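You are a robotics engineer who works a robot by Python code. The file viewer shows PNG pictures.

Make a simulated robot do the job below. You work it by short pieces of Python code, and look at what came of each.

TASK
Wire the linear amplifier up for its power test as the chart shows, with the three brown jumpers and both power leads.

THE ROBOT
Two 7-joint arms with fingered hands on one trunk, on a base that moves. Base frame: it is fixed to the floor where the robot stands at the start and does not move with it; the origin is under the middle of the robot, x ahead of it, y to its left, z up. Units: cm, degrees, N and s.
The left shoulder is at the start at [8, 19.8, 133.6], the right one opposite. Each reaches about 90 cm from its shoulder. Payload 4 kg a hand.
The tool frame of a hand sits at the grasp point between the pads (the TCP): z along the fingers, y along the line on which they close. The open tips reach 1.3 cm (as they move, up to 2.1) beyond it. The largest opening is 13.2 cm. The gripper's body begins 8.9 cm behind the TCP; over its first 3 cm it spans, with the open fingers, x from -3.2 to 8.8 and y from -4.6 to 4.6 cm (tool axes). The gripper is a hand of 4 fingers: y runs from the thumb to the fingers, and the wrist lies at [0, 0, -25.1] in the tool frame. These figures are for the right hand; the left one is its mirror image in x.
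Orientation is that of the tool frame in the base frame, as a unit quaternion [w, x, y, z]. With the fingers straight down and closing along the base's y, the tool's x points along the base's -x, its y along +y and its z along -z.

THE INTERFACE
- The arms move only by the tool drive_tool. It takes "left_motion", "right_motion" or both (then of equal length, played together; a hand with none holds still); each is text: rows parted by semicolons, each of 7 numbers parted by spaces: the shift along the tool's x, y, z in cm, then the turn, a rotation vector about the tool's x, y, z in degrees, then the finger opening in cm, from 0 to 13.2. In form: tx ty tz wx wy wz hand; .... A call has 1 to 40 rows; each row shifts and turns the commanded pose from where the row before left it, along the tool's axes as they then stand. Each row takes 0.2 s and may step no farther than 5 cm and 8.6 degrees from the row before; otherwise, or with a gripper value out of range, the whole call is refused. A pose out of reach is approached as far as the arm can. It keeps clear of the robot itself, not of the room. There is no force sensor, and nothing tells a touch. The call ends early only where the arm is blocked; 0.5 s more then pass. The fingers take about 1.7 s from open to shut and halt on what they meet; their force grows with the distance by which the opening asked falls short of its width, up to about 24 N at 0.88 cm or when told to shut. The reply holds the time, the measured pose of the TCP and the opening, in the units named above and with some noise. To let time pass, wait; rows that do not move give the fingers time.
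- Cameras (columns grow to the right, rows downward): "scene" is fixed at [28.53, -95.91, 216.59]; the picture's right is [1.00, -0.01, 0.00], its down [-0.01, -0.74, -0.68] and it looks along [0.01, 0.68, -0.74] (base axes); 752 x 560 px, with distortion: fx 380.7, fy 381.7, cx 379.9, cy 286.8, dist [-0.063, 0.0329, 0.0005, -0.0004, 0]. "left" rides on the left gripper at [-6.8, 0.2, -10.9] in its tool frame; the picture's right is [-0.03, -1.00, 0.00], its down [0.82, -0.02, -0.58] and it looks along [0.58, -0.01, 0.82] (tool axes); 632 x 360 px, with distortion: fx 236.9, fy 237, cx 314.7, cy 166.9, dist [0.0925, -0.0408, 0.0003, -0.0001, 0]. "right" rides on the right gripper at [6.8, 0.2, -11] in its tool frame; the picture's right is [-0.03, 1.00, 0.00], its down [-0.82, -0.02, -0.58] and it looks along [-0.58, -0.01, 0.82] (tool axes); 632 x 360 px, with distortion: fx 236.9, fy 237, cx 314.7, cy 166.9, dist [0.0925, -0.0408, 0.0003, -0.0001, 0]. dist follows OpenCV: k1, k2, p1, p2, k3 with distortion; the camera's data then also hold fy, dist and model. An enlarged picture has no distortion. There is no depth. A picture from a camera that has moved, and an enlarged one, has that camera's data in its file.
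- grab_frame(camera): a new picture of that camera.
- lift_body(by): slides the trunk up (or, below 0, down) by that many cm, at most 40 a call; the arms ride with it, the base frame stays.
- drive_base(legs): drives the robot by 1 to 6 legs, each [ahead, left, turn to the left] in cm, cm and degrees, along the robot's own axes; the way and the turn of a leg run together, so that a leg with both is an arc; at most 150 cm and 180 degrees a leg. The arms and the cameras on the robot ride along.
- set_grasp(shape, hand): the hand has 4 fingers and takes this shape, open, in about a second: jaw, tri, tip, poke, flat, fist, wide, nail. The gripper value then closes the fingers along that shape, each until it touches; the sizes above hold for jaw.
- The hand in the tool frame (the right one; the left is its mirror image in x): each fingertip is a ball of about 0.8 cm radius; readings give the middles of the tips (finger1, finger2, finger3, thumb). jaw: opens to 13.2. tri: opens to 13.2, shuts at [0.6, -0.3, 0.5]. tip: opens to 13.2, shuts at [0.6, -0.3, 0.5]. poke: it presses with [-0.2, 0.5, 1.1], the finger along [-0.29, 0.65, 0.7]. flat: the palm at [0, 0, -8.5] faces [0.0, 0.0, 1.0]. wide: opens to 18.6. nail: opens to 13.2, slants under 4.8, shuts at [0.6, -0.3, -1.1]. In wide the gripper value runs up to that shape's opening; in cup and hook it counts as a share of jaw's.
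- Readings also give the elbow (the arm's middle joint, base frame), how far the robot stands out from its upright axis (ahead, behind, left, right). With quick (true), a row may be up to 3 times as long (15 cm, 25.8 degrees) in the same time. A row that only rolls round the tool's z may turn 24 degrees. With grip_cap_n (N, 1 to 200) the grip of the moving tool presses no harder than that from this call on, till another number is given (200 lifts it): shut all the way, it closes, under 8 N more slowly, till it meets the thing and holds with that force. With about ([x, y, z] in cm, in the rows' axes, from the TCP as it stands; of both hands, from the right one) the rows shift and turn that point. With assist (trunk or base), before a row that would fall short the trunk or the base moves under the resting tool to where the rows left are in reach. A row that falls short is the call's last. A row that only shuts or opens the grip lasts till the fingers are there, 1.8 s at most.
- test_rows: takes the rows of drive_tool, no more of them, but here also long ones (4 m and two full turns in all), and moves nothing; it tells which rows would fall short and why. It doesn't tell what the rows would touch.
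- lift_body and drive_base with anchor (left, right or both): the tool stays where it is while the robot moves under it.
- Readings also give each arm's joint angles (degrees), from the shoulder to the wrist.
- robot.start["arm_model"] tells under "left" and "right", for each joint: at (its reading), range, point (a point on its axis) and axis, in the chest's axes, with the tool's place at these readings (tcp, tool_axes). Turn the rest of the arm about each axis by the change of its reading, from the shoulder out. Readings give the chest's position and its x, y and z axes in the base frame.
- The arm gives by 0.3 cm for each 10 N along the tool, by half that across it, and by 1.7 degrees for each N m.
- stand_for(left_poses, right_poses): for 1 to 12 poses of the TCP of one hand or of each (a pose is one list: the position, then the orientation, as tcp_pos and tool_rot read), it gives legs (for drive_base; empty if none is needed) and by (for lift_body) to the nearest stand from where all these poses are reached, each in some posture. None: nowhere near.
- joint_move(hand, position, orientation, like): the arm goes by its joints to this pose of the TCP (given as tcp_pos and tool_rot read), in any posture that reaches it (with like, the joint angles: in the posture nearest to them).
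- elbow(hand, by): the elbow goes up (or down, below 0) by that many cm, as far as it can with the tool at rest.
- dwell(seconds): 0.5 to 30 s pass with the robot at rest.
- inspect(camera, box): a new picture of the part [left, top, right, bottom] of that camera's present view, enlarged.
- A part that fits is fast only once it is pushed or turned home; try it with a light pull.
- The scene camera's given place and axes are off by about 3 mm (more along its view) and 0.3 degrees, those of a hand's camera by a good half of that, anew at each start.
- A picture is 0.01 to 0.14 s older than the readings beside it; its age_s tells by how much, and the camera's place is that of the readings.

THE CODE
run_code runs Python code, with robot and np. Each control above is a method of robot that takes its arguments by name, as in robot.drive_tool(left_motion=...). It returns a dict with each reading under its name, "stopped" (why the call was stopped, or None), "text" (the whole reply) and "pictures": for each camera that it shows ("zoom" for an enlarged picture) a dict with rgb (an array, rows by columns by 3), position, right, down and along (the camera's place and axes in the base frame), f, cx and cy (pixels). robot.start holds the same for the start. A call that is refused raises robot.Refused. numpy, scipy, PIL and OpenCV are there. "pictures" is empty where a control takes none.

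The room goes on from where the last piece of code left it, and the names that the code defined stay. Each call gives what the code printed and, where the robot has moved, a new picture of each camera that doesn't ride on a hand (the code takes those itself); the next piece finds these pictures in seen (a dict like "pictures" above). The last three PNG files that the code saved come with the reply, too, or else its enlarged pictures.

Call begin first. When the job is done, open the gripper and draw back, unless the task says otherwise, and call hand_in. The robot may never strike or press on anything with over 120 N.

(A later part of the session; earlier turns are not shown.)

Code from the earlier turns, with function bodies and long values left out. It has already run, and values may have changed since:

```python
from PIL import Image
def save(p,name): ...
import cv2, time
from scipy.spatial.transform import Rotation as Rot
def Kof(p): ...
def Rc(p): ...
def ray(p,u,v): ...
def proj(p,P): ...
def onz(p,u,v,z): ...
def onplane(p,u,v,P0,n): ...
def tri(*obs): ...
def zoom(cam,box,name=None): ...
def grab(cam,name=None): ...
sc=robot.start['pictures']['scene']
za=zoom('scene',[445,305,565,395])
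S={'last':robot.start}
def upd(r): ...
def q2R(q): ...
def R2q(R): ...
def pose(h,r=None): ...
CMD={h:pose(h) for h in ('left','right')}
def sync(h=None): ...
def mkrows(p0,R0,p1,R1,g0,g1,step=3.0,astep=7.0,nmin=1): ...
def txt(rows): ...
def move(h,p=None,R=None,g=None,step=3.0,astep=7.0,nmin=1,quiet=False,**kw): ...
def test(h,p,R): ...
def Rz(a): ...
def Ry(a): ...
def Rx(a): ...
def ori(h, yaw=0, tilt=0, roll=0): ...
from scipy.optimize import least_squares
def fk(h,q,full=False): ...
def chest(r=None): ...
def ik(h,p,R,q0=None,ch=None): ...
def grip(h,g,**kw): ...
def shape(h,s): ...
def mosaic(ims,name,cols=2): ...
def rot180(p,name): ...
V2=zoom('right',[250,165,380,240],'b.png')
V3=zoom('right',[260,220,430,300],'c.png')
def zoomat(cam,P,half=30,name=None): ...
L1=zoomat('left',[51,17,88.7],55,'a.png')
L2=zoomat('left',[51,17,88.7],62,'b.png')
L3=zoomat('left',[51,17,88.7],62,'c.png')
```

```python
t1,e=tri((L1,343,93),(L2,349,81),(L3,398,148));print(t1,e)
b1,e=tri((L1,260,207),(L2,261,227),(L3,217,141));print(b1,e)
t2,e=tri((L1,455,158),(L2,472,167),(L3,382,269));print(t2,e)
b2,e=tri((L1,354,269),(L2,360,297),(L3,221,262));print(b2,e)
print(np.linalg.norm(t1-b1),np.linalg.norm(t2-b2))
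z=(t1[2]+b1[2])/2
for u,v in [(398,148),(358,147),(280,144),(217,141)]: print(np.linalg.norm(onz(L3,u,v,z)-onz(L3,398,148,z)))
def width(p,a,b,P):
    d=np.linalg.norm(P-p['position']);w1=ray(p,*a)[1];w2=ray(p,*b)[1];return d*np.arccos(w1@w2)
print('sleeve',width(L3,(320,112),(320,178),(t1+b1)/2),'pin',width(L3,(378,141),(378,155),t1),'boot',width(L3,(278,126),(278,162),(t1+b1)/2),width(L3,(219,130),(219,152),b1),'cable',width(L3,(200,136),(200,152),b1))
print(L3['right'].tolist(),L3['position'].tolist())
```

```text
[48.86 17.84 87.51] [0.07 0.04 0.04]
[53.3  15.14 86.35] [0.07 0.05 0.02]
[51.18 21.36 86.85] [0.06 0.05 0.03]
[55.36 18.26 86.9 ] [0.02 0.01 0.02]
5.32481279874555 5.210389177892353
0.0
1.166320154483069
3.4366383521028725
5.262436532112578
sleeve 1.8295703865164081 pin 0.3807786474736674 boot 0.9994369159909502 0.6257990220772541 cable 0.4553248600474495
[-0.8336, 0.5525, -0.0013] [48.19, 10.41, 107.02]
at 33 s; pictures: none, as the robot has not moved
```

```python
move('left',[50,16,106],ori('left',0,0))
move('right',[50,-18,106],ori('right',0,0))
r=upd(robot.drive_base(legs=[[20,-16,7.6]]));sync();print(r['text'])
pl=grab('left','a.png');pr=grab('right','b.png')
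```

```text
left at [ 49.93  16.1  106.12] err [-0.07  0.1   0.12] rot err [ 0.23 -0.11 -0.11] w 13.18 t 34.8
right at [ 49.79 -18.14 106.23] err [-0.21 -0.14  0.23] rot err [ 0.   -0.23  0.11] w 13.11 t 35.9
time_s: 38.3
left_tcp_pos: [68.03, 8.01, 106.05]
left_tool_rot: [-0.003, 0.997, 0.073, -0.001]
left_width: 13.18
left_shape: jaw
left_fingertips: [[-1.76, 7.35, 0.5], [1.78, 7.38, 0.48], [1.82, -7.37, 0.52], [-1.77, -7.45, 0.54]]
left_joint angles: [-5.1, -11.6, 72.6, 57.0, 106.4, 163.0, 21.7]
left_elbow: [38.89, 6.35, 120.21]
right_tcp_pos: [72.86, -26.03, 106.08]
right_tool_rot: [-0.001, -0.072, 0.997, 0.0]
right_width: 13.11
right_shape: jaw
right_fingertips: [[1.83, 7.46, 0.47], [-1.79, 7.44, 0.65], [-1.78, -7.33, 0.64], [1.81, -7.4, 0.51]]
right_joint angles: [-2.3, -12.0, 72.9, 57.3, 105.9, 163.9, 18.0]
right_elbow: [44.34, -31.07, 120.16]
trunk travel left (down, up): [-82.6, 1.4]
robot x, y, heading: [20.79, -14.96, 8.1]
stands out: [55.8, 27.5, 27.5, 27.5]
chest position: [21.37, -15.13, 141.61]
chest axes: [[0.9901, 0.1404, -0.0039], [-0.1404, 0.9901, 0.0013], [0.0041, -0.0007, 1.0]]
at 38 s; pictures: scene, a.png, b.png
```

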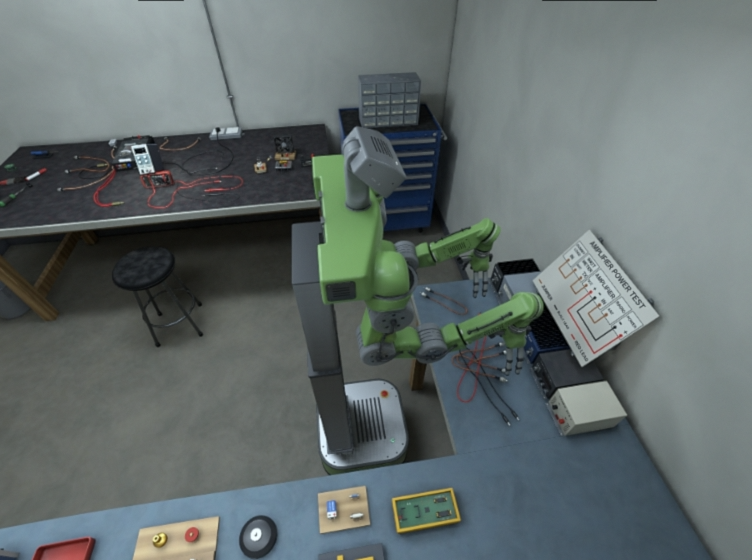

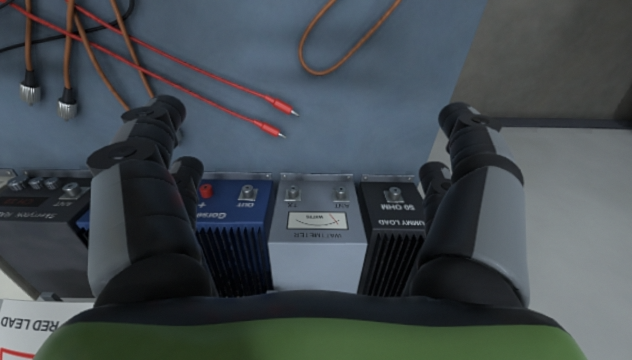

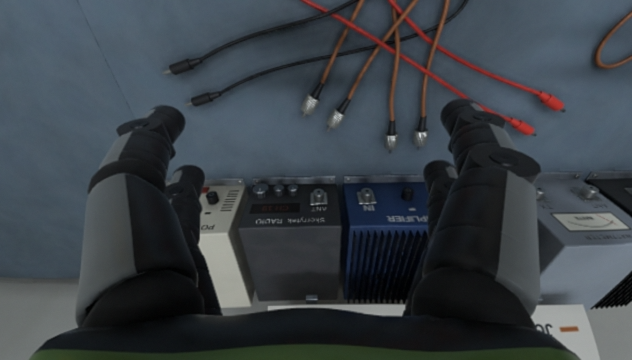

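```python
PSI=7.8
def W(u,v,z): return Rz(PSI)@np.array([u,v,z],float)
def B(P): return Rz(-PSI)@np.array(P,float)
def O(h,yaw=0,tilt=0,roll=0): return ori(h,PSI+yaw,tilt,roll)
SK={'OUT':[84.1,-0.1,90.2],'A+':[84.7,-6,90.2],'A-':[85.5,-10.8,90.2],'IN':[86.45,-16.6,90.2],'RANT':[87.6,-23.4,90.2]}
for k in SK: print(k,B(SK[k]))
move('right',W(70,-28,98),O('right',0,30))
robot.dwell(seconds=0.5)
p=grab('right','a.png')
z1=zoomat('right',SK['IN'],30,'b.png')
z2=zoomat('right',SK['A-'],30,'c.png')
```

```text
OUT [ 83.31 -11.51  90.2 ]
A+ [ 83.1  -17.44  90.2 ]
A- [ 83.24 -22.3   90.2 ]
IN [ 83.4  -28.18  90.2 ]
RANT [ 83.61 -35.07  90.2 ]
right at [ 72.86 -18.27  98.12] err [-0.29 -0.03  0.12] rot err [-0.09 -0.22  0.13] w 13.11 t 40.4
at 41 s; pictures: scene, a.png, b.png, c.png
```

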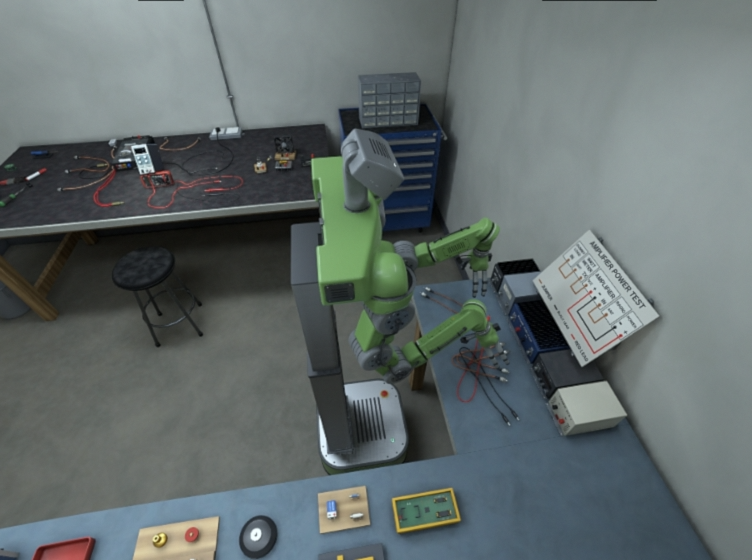

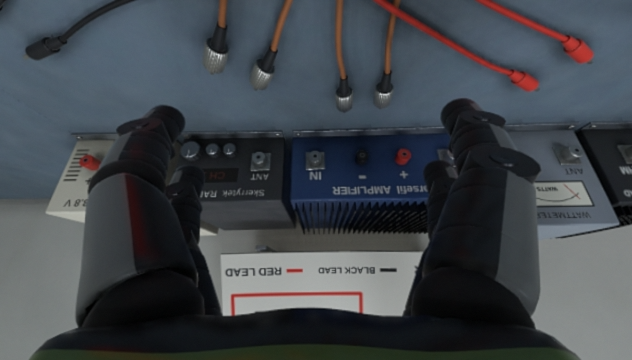

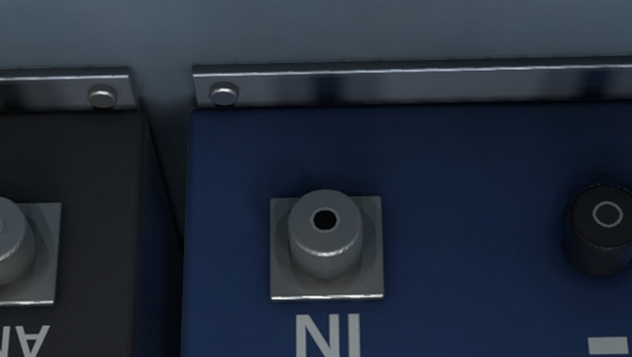

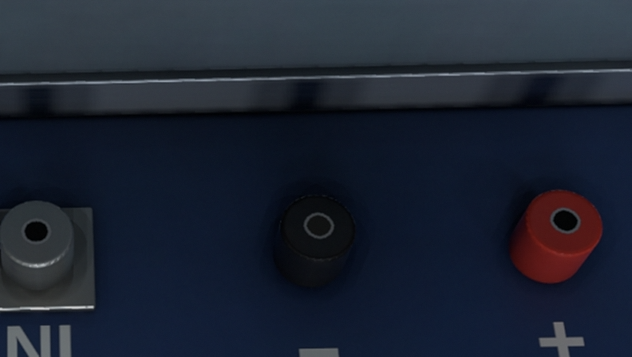

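```python
from scipy.ndimage import map_coordinates, gaussian_filter
from scipy.optimize import minimize
N=W(1,0,0);Vv=W(0,1,0);Z=np.array([0,0,1.])
def hole(p,P,search=70):
    g=gaussian_filter(p['rgb'].astype(float)[:,:,1],0.7)
    g=np.sqrt(g)
    a=np.linspace(0,2*np.pi,40,endpoint=False);c=proj(p,P)
    def circ(r): return proj(p,np.array(P)+r*(np.outer(np.cos(a),Vv)+np.outer(np.sin(a),Z)))-c
    ci,co,cc,cx=circ(0.19),circ(0.285),circ(0.08),circ(0.42)
    def sc_(x,y):
        f=lambda k:map_coordinates(g,[np.add.outer(y,k[:,1]),np.add.outer(x,k[:,0])],order=1,mode='nearest')
        i,o,m=f(ci),f(co),f(cc)
        d=o-i
        return d.mean(-1)-0.7*d.std(-1)+0.3*(o.mean(-1)-m.mean(-1))
    X,Y=np.meshgrid(c[0]+np.arange(-search,search+1,1.5),c[1]+np.arange(-search,search+1,1.5))
    s=sc_(X.ravel(),Y.ravel());k=s.argmax();x0,y0=X.ravel()[k],Y.ravel()[k]
    X,Y=np.meshgrid(x0+np.arange(-2,2.01,.2),y0+np.arange(-2,2.01,.2))
    s=sc_(X.ravel(),Y.ravel());k=s.argmax()
    return np.array([X.ravel()[k],Y.ravel()[k]]),s[k]
print(hole(z1,SK['IN']),hole(z2,SK['A-']),hole(z2,SK['A+']))
OBS=[]
def crop(p,uv,s=60):
    im=np.pad(p['rgb'],((s,s),(s,s),(0,0)));x,y=int(round(uv[0])),int(round(uv[1]))
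    x=np.clip(x,0,p['rgb'].shape[1]-1);y=np.clip(y,0,p['rgb'].shape[0]-1)
    c=im[y:y+2*s,x:x+2*s].copy();c[s,s]=(0,255,0);c[s-1:s+2,s]=(0,255,0);c[s,s-1:s+2]=(0,255,0);return c
VIEW=[0]
def observe(h,names):
    robot.dwell(seconds=0.5);VIEW[0]+=1
    f=grab(h);out=[]
    for n in names:
        u,v=proj(f,SK[n])
        if not(205<u<425 and 20<v<285): continue
        z=zoom(h,[u-52,max(0,v-30),u+53,max(0,v-30)+60]);uv,s=hole(z,SK[n],60)
        OBS.append(dict(h=h,n=n,p=z,uv=uv,s=s,view=VIEW[0]));out.append((n,round(s,2)))
    print(out)
names=list(SK)
observe('right',names)
for (u,v,z,yaw,tilt) in [(74,-24,96,0,30),(76,-24,97,0,0),(72,-32,96,30,20),(66,-30,95,15,45),(74,-20,96,-25,20),(70,-22,102,0,10)]:
    move('right',W(u,v,z),O('right',yaw,tilt));observe('right',names)
mosaic([crop(o['p'],o['uv']) for o in OBS],'a.png',8)
```

```text
(array([324.55, 219.68]), np.float64(7.854421318662441)) (array([318.37, 225.18]), np.float64(3.2306587354920437)) (array([564.92, 220.08]), np.float64(6.15794074360213))
[('A+', np.float64(6.32)), ('A-', np.float64(3.35)), ('IN', np.float64(7.66)), ('RANT', np.float64(7.6))]
right at [ 76.25 -13.63  96.3 ] err [-0.32  0.1   0.3 ] rot err [-0.2  -0.23  0.1 ] w 13.11 t 42.3
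[('A+', np.float64(4.3)), ('A-', np.float64(4.02)), ('IN', np.float64(8.0)), ('RANT', np.float64(7.62))]
right at [ 78.37 -13.38  97.12] err [-0.18  0.08  0.12] rot err [-0.1  -0.24 -0.12] w 13.11 t 44.4
[('A+', np.float64(1.23)), ('A-', np.float64(1.17)), ('IN', np.float64(1.06))]
right at [ 75.55 -21.85  95.95] err [-0.13  0.08 -0.05] rot err [ 0.21  0.11 -0.19] w 13.11 t 46.7
[('OUT', np.float64(5.6)), ('A+', np.float64(5.78)), ('A-', np.float64(3.92)), ('IN', np.float64(6.94)), ('RANT', np.float64(7.73))]
right at [ 69.33 -20.6   95.43] err [-0.13  0.17  0.43] rot err [-0.27  0.08 -0.17] w 13.11 t 48.7
[('OUT', np.float64(7.86)), ('A+', np.float64(5.39)), ('A-', np.float64(5.94)), ('IN', np.float64(7.36)), ('RANT', np.float64(7.26))]
right at [75.74 -9.72 96.17] err [-0.29  0.05  0.17] rot err [ 0.06  0.06 -0.32] w 13.11 t 51.1
[('A+', np.float64(3.99)), ('A-', np.float64(4.76)), ('IN', np.float64(7.51)), ('RANT', np.float64(7.19))]
right at [ 71.94 -12.27 102.26] err [-0.4   0.03  0.26] rot err [ 0.38 -0.45  0.06] w 13.11 t 52.8
[('OUT', np.float64(7.89)), ('A+', np.float64(3.93)), ('A-', np.float64(3.35)), ('IN', np.float64(7.06)), ('RANT', np.float64(5.77))]
at 53 s; pictures: scene, a.png
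```

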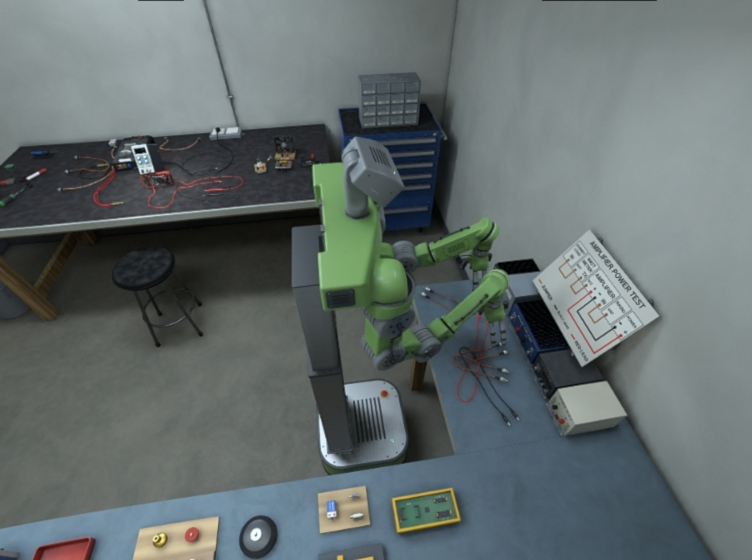

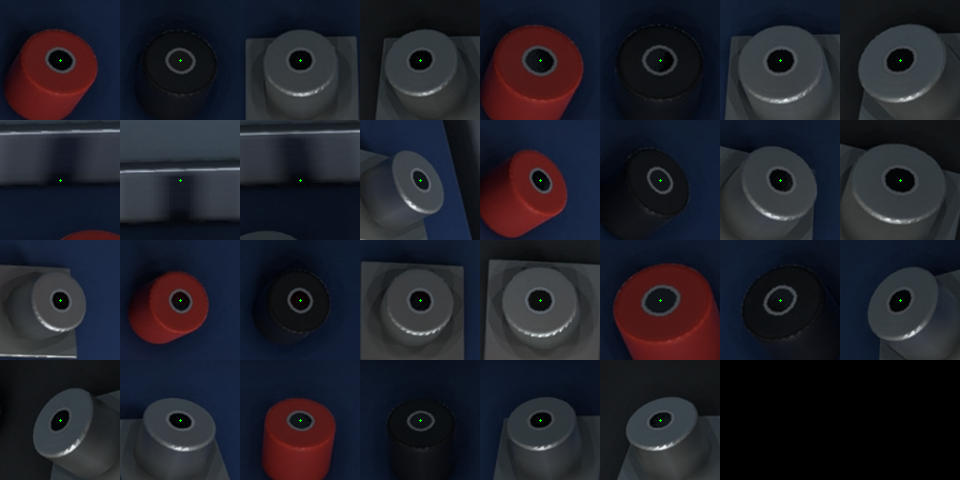

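```python
CAL={'left':np.zeros(6),'right':np.zeros(6),'scene':np.zeros(6)}
def corr(p,h,c=None):
    c=CAL[h] if c is None else c
    R=Rc(p);q=dict(p);q['position']=np.array(p['position'])+R@c[:3]
    R2=R@Rot.from_rotvec(np.radians(c[3:])).as_matrix()
    q['right'],q['down'],q['along']=R2.T;return q
def BA(obs,cams,verbose=True,apply=True):
    ns=sorted({o['n'] for o in obs})
    x0=np.r_[np.concatenate([SK[n] for n in ns]),np.concatenate([CAL[c] for c in cams]) if cams else []]
    def res(x):
        P={n:x[3*i:3*i+3] for i,n in enumerate(ns)};C=dict(CAL);C.update({c:x[3*len(ns)+6*i:3*len(ns)+6*i+6] for i,c in enumerate(cams)})
        r=[]
        for o in obs:
            p=corr(o['p'],o['h'],C[o['h']]);d=np.linalg.norm(P[o['n']]-p['position'])
            r+=list((proj(p,P[o['n']])-o['uv'])*d/p['f']/0.04)
        for c in cams: r+=list(C[c]/(np.array([.2,.2,.3,.2,.2,.2])*(1.7 if c=='scene' else 1)))
        return np.array(r)
    s=least_squares(res,x0,loss='soft_l1');x=s.x
    r=s.fun[:2*len(obs)].reshape(-1,2)*0.4
    if verbose:
        for v in sorted({o['view'] for o in obs}): print(v,[(o['n'],r[i].round(1).tolist()) for i,o in enumerate(obs) if o['view']==v])
    print('rms mm',np.sqrt((r**2).mean()))
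    for i,n in enumerate(ns):
        print(n,B(x[3*i:3*i+3]))
        if apply: SK[n]=x[3*i:3*i+3]
    for i,c in enumerate(cams):
        print(c,x[3*len(ns)+6*i:3*len(ns)+6*i+6])
        if apply: CAL[c]=x[3*len(ns)+6*i:3*len(ns)+6*i+6]
OBS=[o for o in OBS if o['s']>2.5]
BA(OBS,[],False,False)
BA(OBS,['right'])
```

```text
rms mm 0.35043227101200475
A+ [ 85.02 -16.91  90.26]
A- [ 85.01 -22.11  90.27]
IN [ 85.03 -28.09  90.28]
OUT [ 84.93 -10.99  90.31]
RANT [ 85.01 -35.25  90.31]
1 [('A+', [-0.3, 0.2]), ('A-', [-0.3, 0.3]), ('IN', [-0.3, 0.3]), ('RANT', [-0.3, 0.5])]
2 [('A+', [0.1, -0.2]), ('A-', [0.0, -0.1]), ('IN', [0.1, -0.1]), ('RANT', [-0.0, -0.1])]
4 [('OUT', [0.2, 0.3]), ('A+', [0.1, 0.2]), ('A-', [0.1, 0.2]), ('IN', [0.0, 0.2]), ('RANT', [-0.0, 0.1])]
5 [('OUT', [-0.2, -0.3]), ('A+', [0.1, -0.4]), ('A-', [0.1, -0.4]), ('IN', [0.2, -0.3]), ('RANT', [0.3, -0.1])]
6 [('A+', [-0.1, 0.2]), ('A-', [-0.1, 0.0]), ('IN', [0.1, 0.0]), ('RANT', [0.1, -0.1])]
7 [('OUT', [-0.0, -0.0]), ('A+', [0.2, -0.0]), ('A-', [0.1, -0.1]), ('IN', [-0.1, -0.1]), ('RANT', [-0.2, -0.1])]
rms mm 0.19433273227243933
A+ [ 85.01 -16.79  90.44]
A- [ 85.02 -22.03  90.44]
IN [ 85.04 -28.07  90.43]
OUT [ 84.93 -10.83  90.5 ]
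RANT [ 85.03 -35.29  90.44]
right [ 0.01  0.19 -0.31  0.11  0.09  0.11]
at 53 s; pictures: none, as the robot has not moved
```

```python
P0=W(85,0,0)
for n,uv in dict(TX=(293,190),MANT=(341,190),DUM=(395,190)).items():
    SK[n]=onplane(pl,*uv,P0,N);print(n,B(SK[n]))
SK['P-']=onplane(pr,212,196,P0,N);print(B(SK['P-']))
SK['P+']=SK['P-']-6*Vv
move('right',W(70,-52,99),O('right',0,25))
grab('right','b.png')
move('left',W(70,-2,99),O('left',0,25))
grab('left','c.png')
print(proj(grab('right'),[SK['P-'],SK['P+']]),proj(grab('left'),[SK[k] for k in ('OUT','TX','MANT','DUM')]))
```

```text
TX [85.   -4.11 90.04]
MANT [85.    3.1  89.81]
DUM [85.   11.27 89.5 ]
[ 85.   -50.88  90.8 ]
right at [ 76.38 -42.02  99.37] err [-0.03 -0.    0.37] rot err [-0.04 -0.12 -0.18] w 13.11 t 56.5
left at [69.34  7.38 99.14] err [-0.28 -0.14  0.14] rot err [-0.3  -0.25 -0.  ] w 13.18 t 57.7
[[325.31 161.8 ]
 [278.41 162.89]] [[245.4  160.05]
 [298.65 158.73]
 [354.11 158.74]
 [417.46 158.36]]
at 58 s; pictures: scene, b.png, c.png
```

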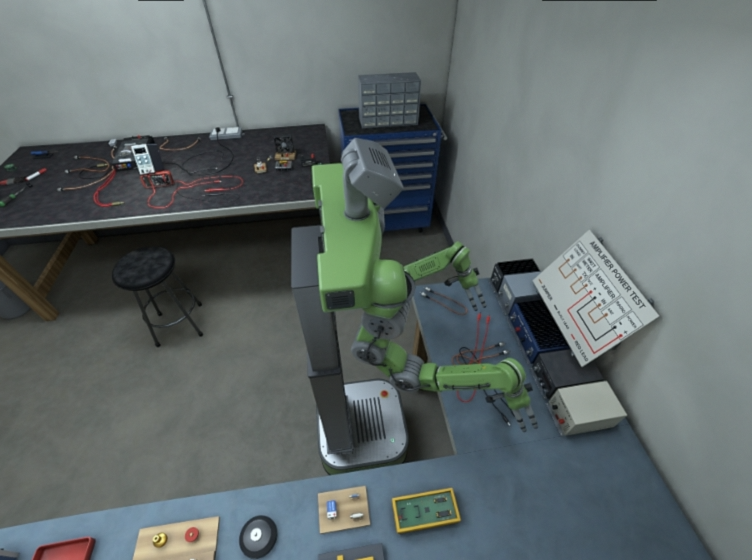

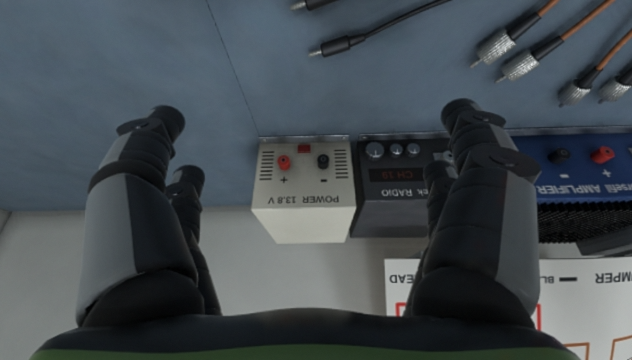

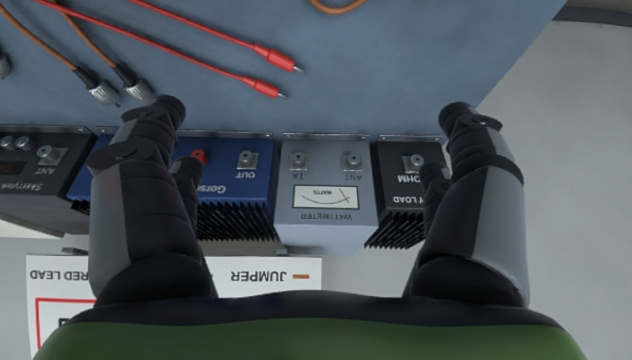

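```python
f=grab('right')
SK['P-']=onplane(f,323,160,P0,N);SK['P+']=onplane(f,284,161,P0,N)
f=grab('left')
for n,uv in dict(TX=(299,158),MANT=(353,158),DUM=(416,159)).items(): SK[n]=onplane(f,*uv,P0,N)
names=list(SK);n0=len(OBS)
observe('right',names)
for (u,v,z,yaw,tilt) in [(76,-53,96,0,0),(73,-56,96,25,30),(73,-48,97,-25,15)]:
    move('right',W(u,v,z),O('right',yaw,tilt));observe('right',names)
move('right',W(70,-45,100),O('right',0,10))
observe('left',names)
for (u,v,z,yaw,tilt) in [(74,5,96,0,5),(72,-2,96,25,30),(70,4,96,-25,35),(74,-12,96,0,0),(70,-8,97,-30,25),(68,-12,96,0,40)]:
    move('left',W(u,v,z),O('left',yaw,tilt));observe('left',names)
mosaic([crop(o['p'],o['uv']) for o in OBS[n0:]],'a.png',8)
OBS=[o for o in OBS if o['s']>2.5]
BA(OBS,['right','left'])
```

```text
[('P-', np.float64(4.9)), ('P+', np.float64(4.99))]
right at [ 82.36 -42.26  96.19] err [-0.13 -0.06  0.19] rot err [ 0.02 -0.23 -0.23] w 13.11 t 59.6
[('MANT', np.float64(0.68)), ('P-', np.float64(5.02)), ('P+', np.float64(5.61))]
right at [ 79.68 -45.5   96.16] err [-0.24  0.07  0.16] rot err [-0.09  0.13  0.13] w 13.11 t 63.0
[('RANT', np.float64(5.59)), ('P-', np.float64(5.91)), ('P+', np.float64(5.38))]
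right at [ 78.53 -37.55  97.11] err [-0.31  0.1   0.11] rot err [-0.08 -0.46 -0.33] w 13.11 t 65.6
[('P-', np.float64(5.09)), ('P+', np.float64(5.65))]
right at [ 75.17 -35.02 100.23] err [-0.29  0.06  0.23] rot err [ 0.14 -0.22  0.04] w 13.11 t 67.5
[('OUT', np.float64(8.45)), ('TX', np.float64(6.28)), ('MANT', np.float64(7.06)), ('DUM', np.float64(7.03))]
left at [72.61 14.99 95.92] err [-0.03 -0.01 -0.08] rot err [-0.11  0.05 -0.  ] w 13.18 t 69.7
[('TX', np.float64(8.23)), ('MANT', np.float64(6.06)), ('DUM', np.float64(7.13)), ('P-', np.float64(0.02))]
left at [71.5   7.69 96.04] err [-0.11 -0.1   0.04] rot err [-0.06 -0.24  0.  ] w 13.18 t 72.0
[('TX', np.float64(6.71)), ('MANT', np.float64(6.98)), ('DUM', np.float64(9.17))]
NOT REACHED time_s: 74.8
left_tcp_pos: [69.12, 12.72, 96.05]
left_tool_rot: [0.034, 0.949, -0.098, 0.298]
left_width: 13.18
left_shape: jaw
left_fingertips: [[-1.76, 7.35, 0.5], [1.78, 7.38, 0.48], [1.82, -7.37, 0.52], [-1.77, -7.45, 0.54]]
left_joint angles: [11.2, -22.6, 39.1, 99.8, 165.1, 103.8, 29.8]
left_elbow: [27.72, 6.19, 106.36]
left hand out of reach, approached as far as the arm can: row 8 (row 8: joint 5 at its end (1 is at the shoulder); short by 0.7 cm and 6.0 degrees)
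right_tcp_pos: [75.18, -34.99, 100.21]
right_tool_rot: [0.089, -0.068, 0.994, 0.007]
right_width: 13.11
right_shape: jaw
right_fingertips: [[1.83, 7.46, 0.47], [-1.79, 7.44, 0.65], [-1.78, -7.33, 0.64], [1.81, -7.4, 0.51]]
right_joint angles: [11.3, -9.5, 54.8, 78.3, 120.4, 150.1, 18.1]
right_elbow: [43.12, -34.01, 111.15]
left joints allow a turn about the tool's z of: [200.0, -140.0]
trunk travel left (down, up): [-80.5, 3.5]
robot x, y, heading: [20.77, -14.96, 8.1]
stands out: [57.3, 27.5, 31.3, 35.8]
chest position: [21.06, -14.87, 136.95]
chest axes: [[0.9901, 0.1406, -0.0017], [-0.1406, 0.9901, 0.0001], [0.0017, 0.0001, 1.0]]
left at [69.12 12.72 96.05] err [ 0.31 -0.74  0.05] rot err [-0.32  0.18  5.3 ] w 13.18 t 74.8
[('OUT', np.float64(6.2)), ('A+', np.float64(5.46)), ('TX', np.float64(8.96)), ('MANT', np.float64(6.46))]
left at [75.04 -1.94 95.8 ] err [ 0.1  -0.09 -0.2 ] rot err [-0.12  0.11 -0.12] w 13.18 t 77.1
[('OUT', np.float64(5.38)), ('A+', np.float64(4.67)), ('A-', np.float64(6.23)), ('TX', np.float64(7.03))]
left at [70.38  1.68 97.03] err [-0.06  0.11  0.03] rot err [ 0.   -0.07 -0.23] w 13.18 t 79.2
[('OUT', np.float64(8.35)), ('A+', np.float64(4.37)), ('A-', np.float64(6.4)), ('IN', np.float64(5.15)), ('RANT', np.float64(5.02)), ('TX', np.float64(7.27))]
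left at [68.97 -2.7  96.  ] err [-0.03 -0.04  0.  ] rot err [-0.13  0.4  -0.15] w 13.18 t 81.7
[('OUT', np.float64(9.82)), ('A+', np.float64(6.62)), ('A-', np.float64(6.06)), ('TX', np.float64(7.38))]
1 [('A+', [-0.2, 0.1]), ('A-', [-0.1, 0.1]), ('IN', [-0.1, 0.3]), ('RANT', [-0.1, 0.3])]
2 [('A+', [0.2, -0.5]), ('A-', [0.2, -0.4]), ('IN', [0.2, -0.3]), ('RANT', [0.1, -0.4])]
4 [('OUT', [-0.0, 0.1]), ('A+', [0.1, 0.3]), ('A-', [0.0, 0.2]), ('IN', [0.1, 0.5]), ('RANT', [0.0, 0.5])]
5 [('OUT', [0.3, -0.8]), ('A+', [0.4, -0.7]), ('A-', [0.2, -0.9]), ('IN', [0.1, -0.7]), ('RANT', [0.1, -0.8])]
6 [('A+', [-0.6, 0.4]), ('A-', [-0.2, 0.1]), ('IN', [0.1, 0.3]), ('RANT', [0.2, 0.0])]
7 [('OUT', [-0.6, -0.1]), ('A+', [-0.4, 0.0]), ('A-', [-0.2, 0.1]), ('IN', [-0.2, 0.2]), ('RANT', [-0.1, 0.3])]
8 [('P-', [0.1, 0.4]), ('P+', [0.2, 0.3])]
9 [('P-', [-0.4, -1.4]), ('P+', [-0.4, -1.3])]
10 [('RANT', [0.0, 0.1]), ('P-', [-0.0, -0.0]), ('P+', [-0.1, 0.0])]
11 [('P-', [0.3, 0.1]), ('P+', [0.3, 0.0])]
12 [('OUT', [-0.2, 2.2]), ('TX', [-0.1, 1.7]), ('MANT', [-0.2, 1.4]), ('DUM', [-0.2, 0.9])]
13 [('TX', [-0.5, 0.6]), ('MANT', [-0.7, 0.1]), ('DUM', [0.0, 0.1])]
14 [('TX', [-0.1, -0.4]), ('MANT', [0.6, -0.6]), ('DUM', [0.5, -1.5])]
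15 [('OUT', [0.2, 0.2]), ('A+', [0.3, 0.3]), ('TX', [0.4, -0.2]), ('MANT', [0.3, -0.1])]
16 [('OUT', [-0.1, -0.3]), ('A+', [-0.2, -0.2]), ('A-', [-0.4, 0.0]), ('TX', [-0.1, -1.0])]
17 [('OUT', [0.0, -0.6]), ('A+', [0.1, -0.6]), ('A-', [0.1, -0.6]), ('IN', [-0.2, -0.4]), ('RANT', [-0.5, -0.4]), ('TX', [0.2, -1.1])]
18 [('OUT', [0.1, 1.5]), ('A+', [0.3, 1.6]), ('A-', [0.3, 1.8]), ('TX', [0.1, 0.8])]
rms mm 0.5589047047087636
A+ [ 84.91 -16.85  90.16]
A- [ 84.98 -22.04  90.14]
DUM [84.79 11.21 89.98]
IN [ 85.04 -28.05  90.15]
MANT [84.61  3.03 90.18]
OUT [ 84.84 -10.88  90.17]
P+ [ 85.26 -56.28  90.16]
P- [ 85.24 -51.08  90.15]
RANT [ 85.08 -35.25  90.16]
TX [84.78 -4.11 90.13]
right [-0.09 -0.09 -0.08  0.05  0.28 -0.13]
left [-0.02 -0.1  -0.19 -0.39  0.07  0.12]
at 82 s; pictures: scene, a.png
```

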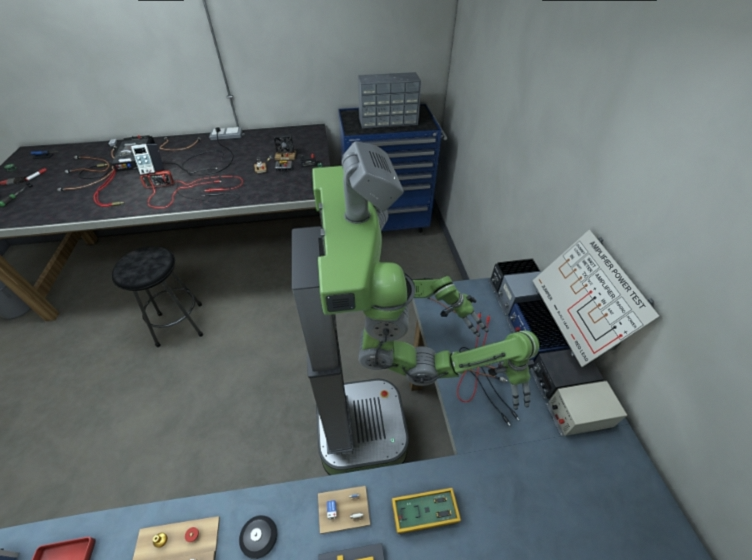

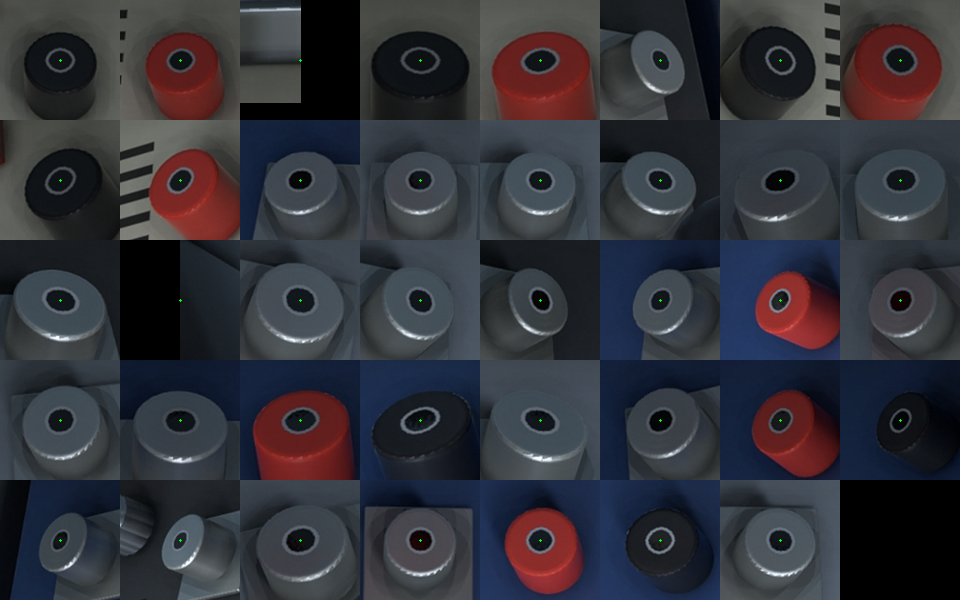

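```python
PSI=8.2;N=W(1,0,0);Vv=W(0,1,0)
for k in SK: print(k,B(SK[k]))
TZ=85.8
def ortho(p,h,ur=(45,90),vr=(-65,20),z=None,s=12):
    z=TZ+0.3 if z is None else z
    p=corr(p,h)
    us=np.arange(ur[1],ur[0],-1/s);vs=np.arange(vr[1],vr[0],-1/s)
    U,V=np.meshgrid(us,vs,indexing='ij')
    P=np.stack([U.ravel(),V.ravel(),np.full(U.size,z)],1)@Rz(PSI).T
    c=(P-p['position'])@Rc(p);x=c[:,0]/c[:,2];y=c[:,1]/c[:,2];r2=x*x+y*y
    d=p.get('dist',np.zeros(5));k=1+d[0]*r2+d[1]*r2*r2
    xd=x*k+2*d[2]*x*y+d[3]*(r2+2*x*x);yd=y*k+d[2]*(r2+2*y*y)+2*d[3]*x*y
    mx=(xd*p['f']+p['cx']);my=(yd*p.get('fy',p['f'])+p['cy']);bad=(c[:,2]<0.1)|(r2>2.4);mx[bad]=-10
    im=cv2.remap(p['rgb'],mx.reshape(U.shape).astype(np.float32),my.reshape(U.shape).astype(np.float32),cv2.INTER_CUBIC)
    im=np.ascontiguousarray(im)
    g=5 if s<30 else 1
    for u in range(int(np.ceil(ur[0]/g))*g,int(ur[1])+1,g):
        y=int((ur[1]-u)*s);cv2.line(im,(0,y),(8,y),(255,255,0));cv2.putText(im,str(u),(10,y+4),0,0.38,(255,255,0))
    for v in range(int(np.ceil(vr[0]/g))*g,int(vr[1])+1,g):
        x=int((vr[1]-v)*s);cv2.line(im,(x,im.shape[0]-8),(x,im.shape[0]),(255,255,0));cv2.putText(im,str(v),(x-10,im.shape[0]-12),0,0.38,(255,255,0))
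    for k_,P in SK.items():
        b=B(P);x,y=int((vr[1]-b[1])*s),int((ur[1]-b[0])*s);cv2.circle(im,(x,y),3,(0,255,0),1);cv2.putText(im,k_,(x-12,y-8),0,0.4,(0,255,0))
    return im
move('left',W(68,8,108),O('left',0,0))
move('right',W(68,-30,108),O('right',0,0))
fr=grab('right');fl=grab('left')
Image.fromarray(ortho(fr,'right')).save('a.png');Image.fromarray(ortho(fl,'left')).save('b.png')
```

```text
OUT [ 84.76 -11.47  90.17]
A+ [ 84.79 -17.44  90.16]
A- [ 84.82 -22.64  90.14]
IN [ 84.84 -28.64  90.15]
RANT [ 84.83 -35.84  90.16]
TX [84.75 -4.71 90.13]
MANT [84.63  2.44 90.18]
DUM [84.86 10.62 89.98]
P- [ 84.88 -51.68  90.15]
P+ [ 84.87 -56.88  90.16]
left at [ 66.13  17.8  108.02] err [-0.03  0.18  0.02] rot err [-0.14  0.33 -0.05] w 13.18 t 85.0
right at [ 71.31 -19.84 108.17] err [-0.27  0.15  0.17] rot err [ 0.13 -0.22  0.06] w 13.11 t 86.7
at 87 s; pictures: scene, a.png, b.png
```

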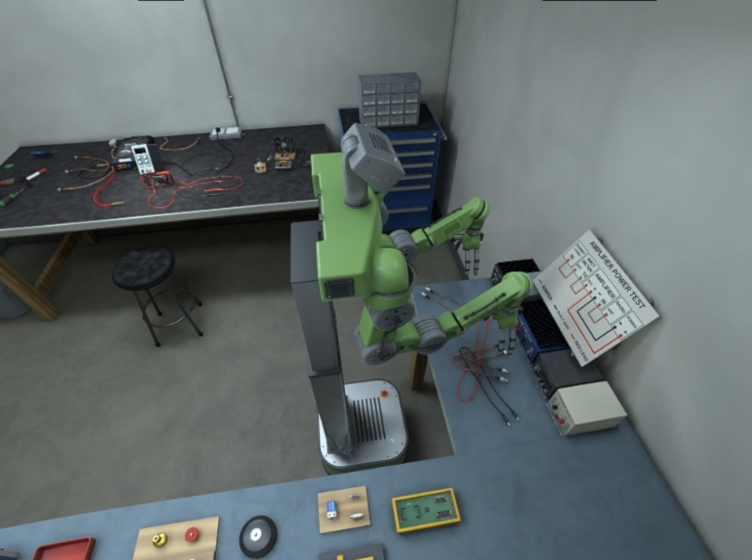

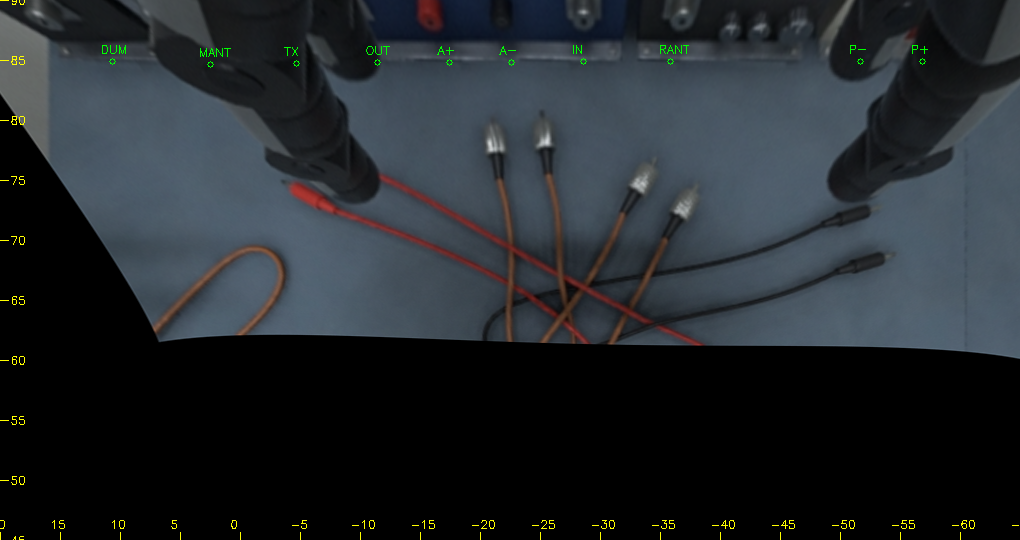

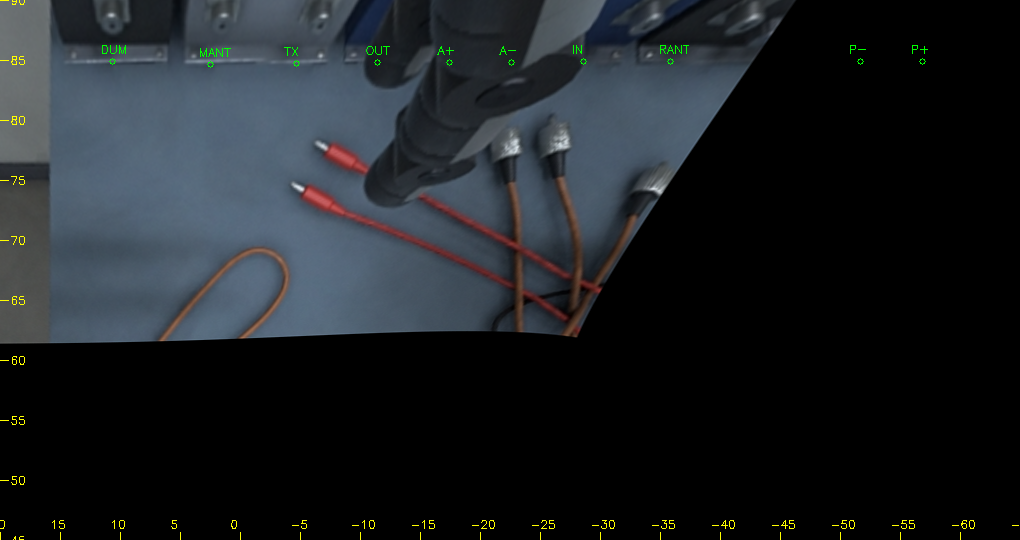

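```python
grip('right',2.8)
move('right',W(78,-45,95),O('right',0,0))
move('right',W(78,-45,88.4),O('right',0,0),step=1.5)
for z in np.arange(88.2,86.5,-0.2):
    r=move('right',W(78,-45,z),quiet=True)
    pm,Rm=pose('right');t=np.array(r['right_fingertips'])
    tz=(pm+t@Rm.T)[:,2]
    print(round(z,2),round(pm[2]-z,2),tz-0.8,r['right_width'])
    if pm[2]-z>0.5: break
move('right',W(78,-45,92),step=1.5)
```

```text
right width 2.7 tips [[1.77, 2.26, 0.47], [-1.8, 2.13, 0.53], [-1.79, -2.18, 0.54], [1.83, -2.26, 0.5]]
right at [ 83.28 -33.5   95.08] err [-0.34 -0.09  0.08] rot err [ 0.01 -0.11  0.06] w 2.71 t 92.4
right at [ 83.42 -33.4   88.68] err [-0.2   0.01  0.28] rot err [ 0.12 -0.11 -0.05] w 2.71 t 93.8
88.2 0.22 [87.15 87.11 87.08 87.1 ] 2.71
88.0 0.15 [86.88 86.83 86.81 86.84] 2.71
87.8 -0.06 [86.47 86.42 86.4  86.43] 2.71
87.6 -0.02 [86.31 86.26 86.24 86.27] 2.71
87.4 0.09 [86.22 86.17 86.15 86.18] 2.71
87.2 0.28 [86.21 86.17 86.14 86.16] 2.77
87.0 0.46 [86.19 86.14 86.12 86.15] 2.8
86.8 0.65 [86.17 86.14 86.12 86.12] 2.86
right at [ 83.4  -33.36  92.07] err [-0.22  0.05  0.07] rot err [ 0.02 -0.23  0.06] w 2.85 t 98.8
at 99 s; pictures: scene
```

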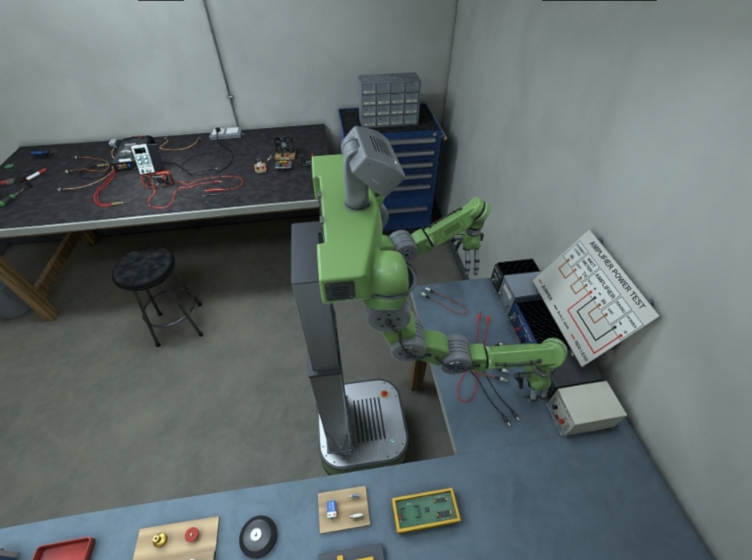

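```python
TZ=86.15
UHF=[(0,0.02),(0.06,0.13),(0.2,0.2),(1.2,0.2),(1.2,0.85),(1.3,0.92),(3.33,0.92),(3.43,0.85),(3.43,0.5),(5.22,0.31)]
def basis(d):
    a=np.cross(d,Z);a/=np.linalg.norm(a);return a,np.cross(a,d)
def silh(p,tip,d,prof,ss=1):
    a,b=basis(d);t=np.linspace(0,2*np.pi,36,endpoint=False);H,Wd=p['rgb'].shape[:2]
    m=np.zeros((H*ss,Wd*ss),np.uint8)
    C=[proj(p,tip-s*d+r*(np.outer(np.cos(t),a)+np.outer(np.sin(t),b))) for s,r in prof]
    for c0,c1 in zip(C[:-1],C[1:]):
        hull=cv2.convexHull((((np.r_[c0,c1]+.5)*ss-.5)*16).astype(np.int32));cv2.fillConvexPoly(m,hull,255,shift=4)
    return m
def overlay(p,h,plugs=(),pts=(),name=None,k=2,segs=()):
    p=corr(p,h);im=cv2.resize(p['rgb'],None,fx=k,fy=k,interpolation=cv2.INTER_CUBIC)
    im=(255*(im/255.)**0.75).astype(np.uint8)
    for tip,d,prof in plugs:
        m=silh(p,tip,d,prof,k);cs,_=cv2.findContours(m,cv2.RETR_EXTERNAL,cv2.CHAIN_APPROX_NONE)
        for c in cs:
            for q in c[::4,0]: im[q[1],q[0]]=(0,255,0)
    for P in pts:
        u,v=(proj(p,P)+.5)*k-.5;cv2.drawMarker(im,(int(round(u)),int(round(v))),(255,255,0),cv2.MARKER_CROSS,9,1)
    for A_,B_ in segs:
        a,b=(proj(p,[A_,B_])+.5)*k-.5;cv2.line(im,tuple(np.round(a).astype(int).tolist()),tuple(np.round(b).astype(int).tolist()),(0,255,255),1)
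    if name: Image.fromarray(im).save(name)
    return im
def dirv(yaw,pitch=0): return Rz(PSI+yaw)@np.array([np.cos(np.radians(pitch)),0,np.sin(np.radians(pitch))])
def ang(d):
    b=B(d);return np.degrees(np.arctan2(b[1],b[0])).round(1),np.degrees(np.arcsin(b[2]/np.linalg.norm(b))).round(1)
move('right',W(76,-42,94),O('right',-10,0))
move('right',W(72,-36.3,92.5),O('right',-27,0),g=4)
robot.dwell(seconds=.5)
z1=zoomat('right',W(72.5,-36.5,87),55,'a.png');grab('right','b.png')
```

```text
right at [ 81.13 -30.53  94.21] err [-0.08  0.2   0.21] rot err [ 0.    0.   -0.15] w 2.85 t 100.2
right at [ 76.15 -25.31  92.79] err [-0.29  0.35  0.29] rot err [ 0.3  -0.28  0.27] w 4.02 t 101.8
at 102 s; pictures: scene, a.png, b.png
```

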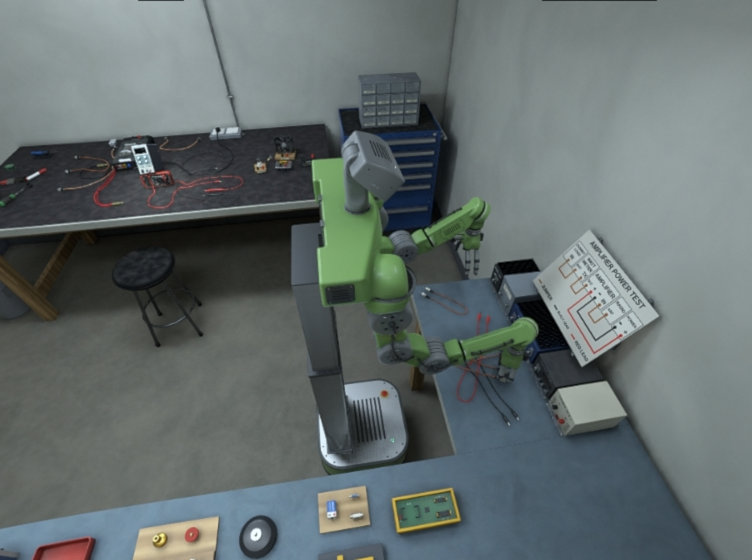

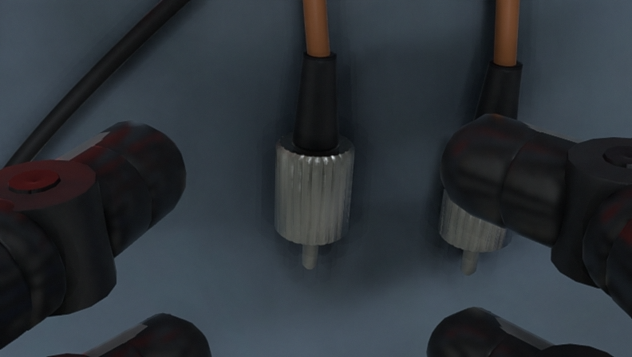

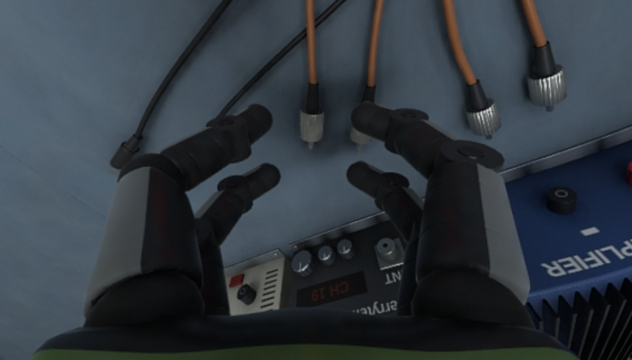

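```python
def lying(p,h,tipuv,enduv,zt=None,ze=None):
    pc=corr(p,h);zt=TZ+0.92 if zt is None else zt;ze=zt if ze is None else ze
    t=onz(pc,*tipuv,zt);e=onz(pc,*enduv,ze);d=(t-e)/np.linalg.norm(t-e)
    print('tip',B(t),'len',np.linalg.norm(t-e).round(2),'yaw,pitch',ang(d));return t,d
t4,d4=lying(z1,'right',(310,267),(319,58))
t3,d3=lying(z1,'right',(469,272),(506,66))
overlay(z1,'right',[(t4,d4,UHF),(t3,d3,UHF)],name='a.png')
zs=zoom('scene',[480,345,540,390],'b.png')
```

```text
tip [ 74.34 -37.75  87.07] len 5.13 yaw,pitch (np.float64(-30.6), np.float64(0.0))
tip [ 76.35 -34.32  87.07] len 5.11 yaw,pitch (np.float64(-30.6), np.float64(0.0))
at 102 s; pictures: a.png, b.png
```

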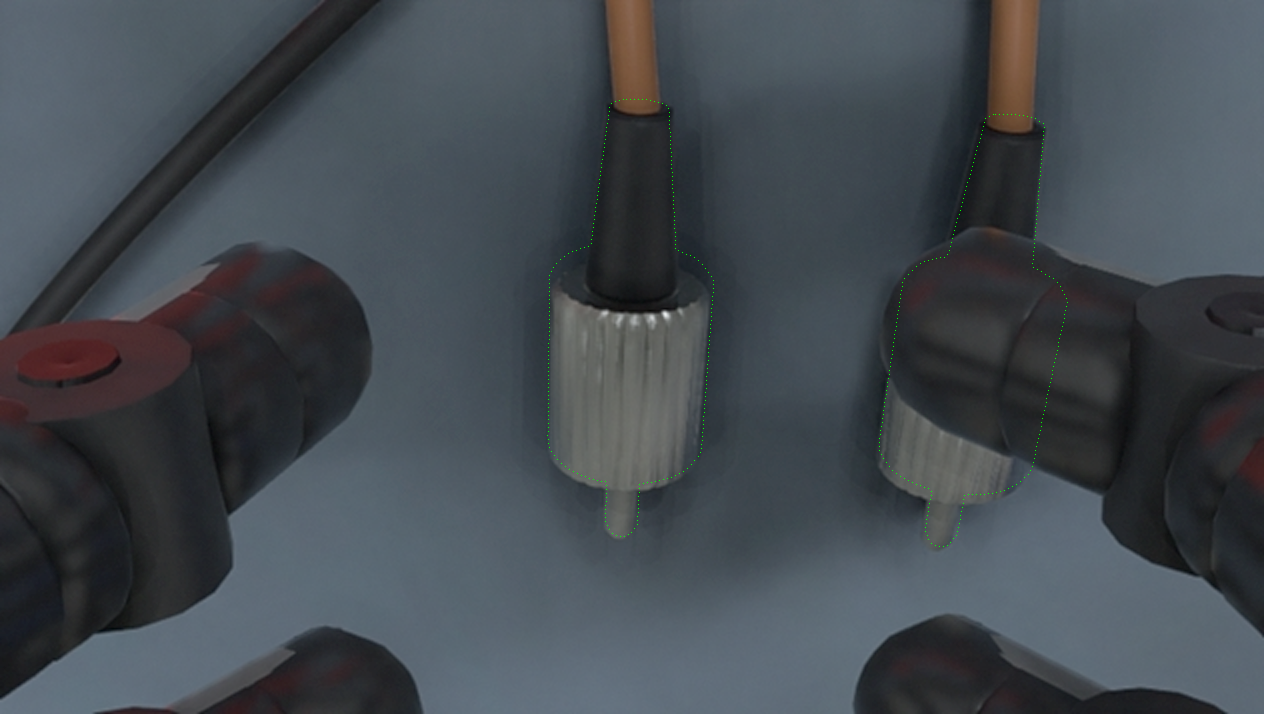

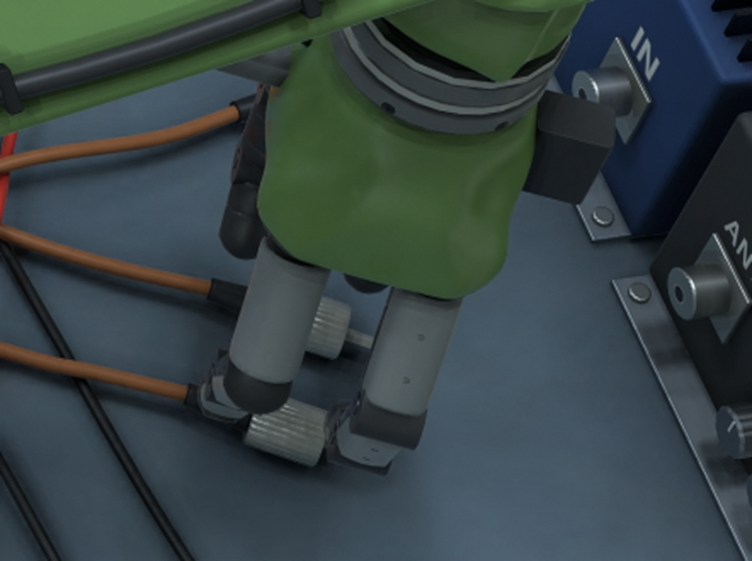

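```python
UHF=[(0,0.02),(0.06,0.13),(0.2,0.19),(1.12,0.19),(1.12,0.83),(1.2,0.9),(3.24,0.9),(3.32,0.83),(3.32,0.53),(5.12,0.33)]
def read():
    return upd(robot.dwell(seconds=0.5))
def fine(h,p,R=None,n=2,tol=0.06,**kw):
    # command so that the measured pose comes to p
    p=np.array(p,float)
    for i in range(n):
        pm,Rm=pose(h);e=p-pm
        if np.linalg.norm(e)<tol: break
        move(h,CMD[h][0]+np.clip(e,-.6,.6),quiet=True,**kw)
    print(h,'fine err',pose(h)[0]-p)
def approach(h,tip,d,s=4.0,g=2.7,zc=87.56,side=0,tilt=0):
    yaw=ang(d)[0];dh=dirv(yaw);a=np.cross(Z,dh)
    P=tip-s*dh+side*a;P[2]=zc
    move(h,P+[0,0,3.0],O(h,yaw,tilt),g=g,quiet=True)
    read();fine(h,P+[0,0,3.0],n=1)
    move(h,CMD[h][0]-[0,0,2.6],step=1.0,quiet=True);read()
    fine(h,P+[0,0,0.3],n=1)
    fine(h,P,n=1)
    return P
Pg=approach('right',t4,d4,side=-0.1)
z1=zoomat('right',t4-3.5*d4,60,'a.png')
print(S['last']['right_fingertips'])
```

```text
right fine err [-0.03 -0.02  0.11]
right fine err [-0.1   0.14 -0.15]
right fine err [0.05 0.06 0.1 ]
[[1.89, 2.18, 0.48], [-1.84, 2.12, 0.48], [-1.82, -2.13, 0.55], [1.92, -2.19, 0.52]]
at 107 s; pictures: scene, a.png
```

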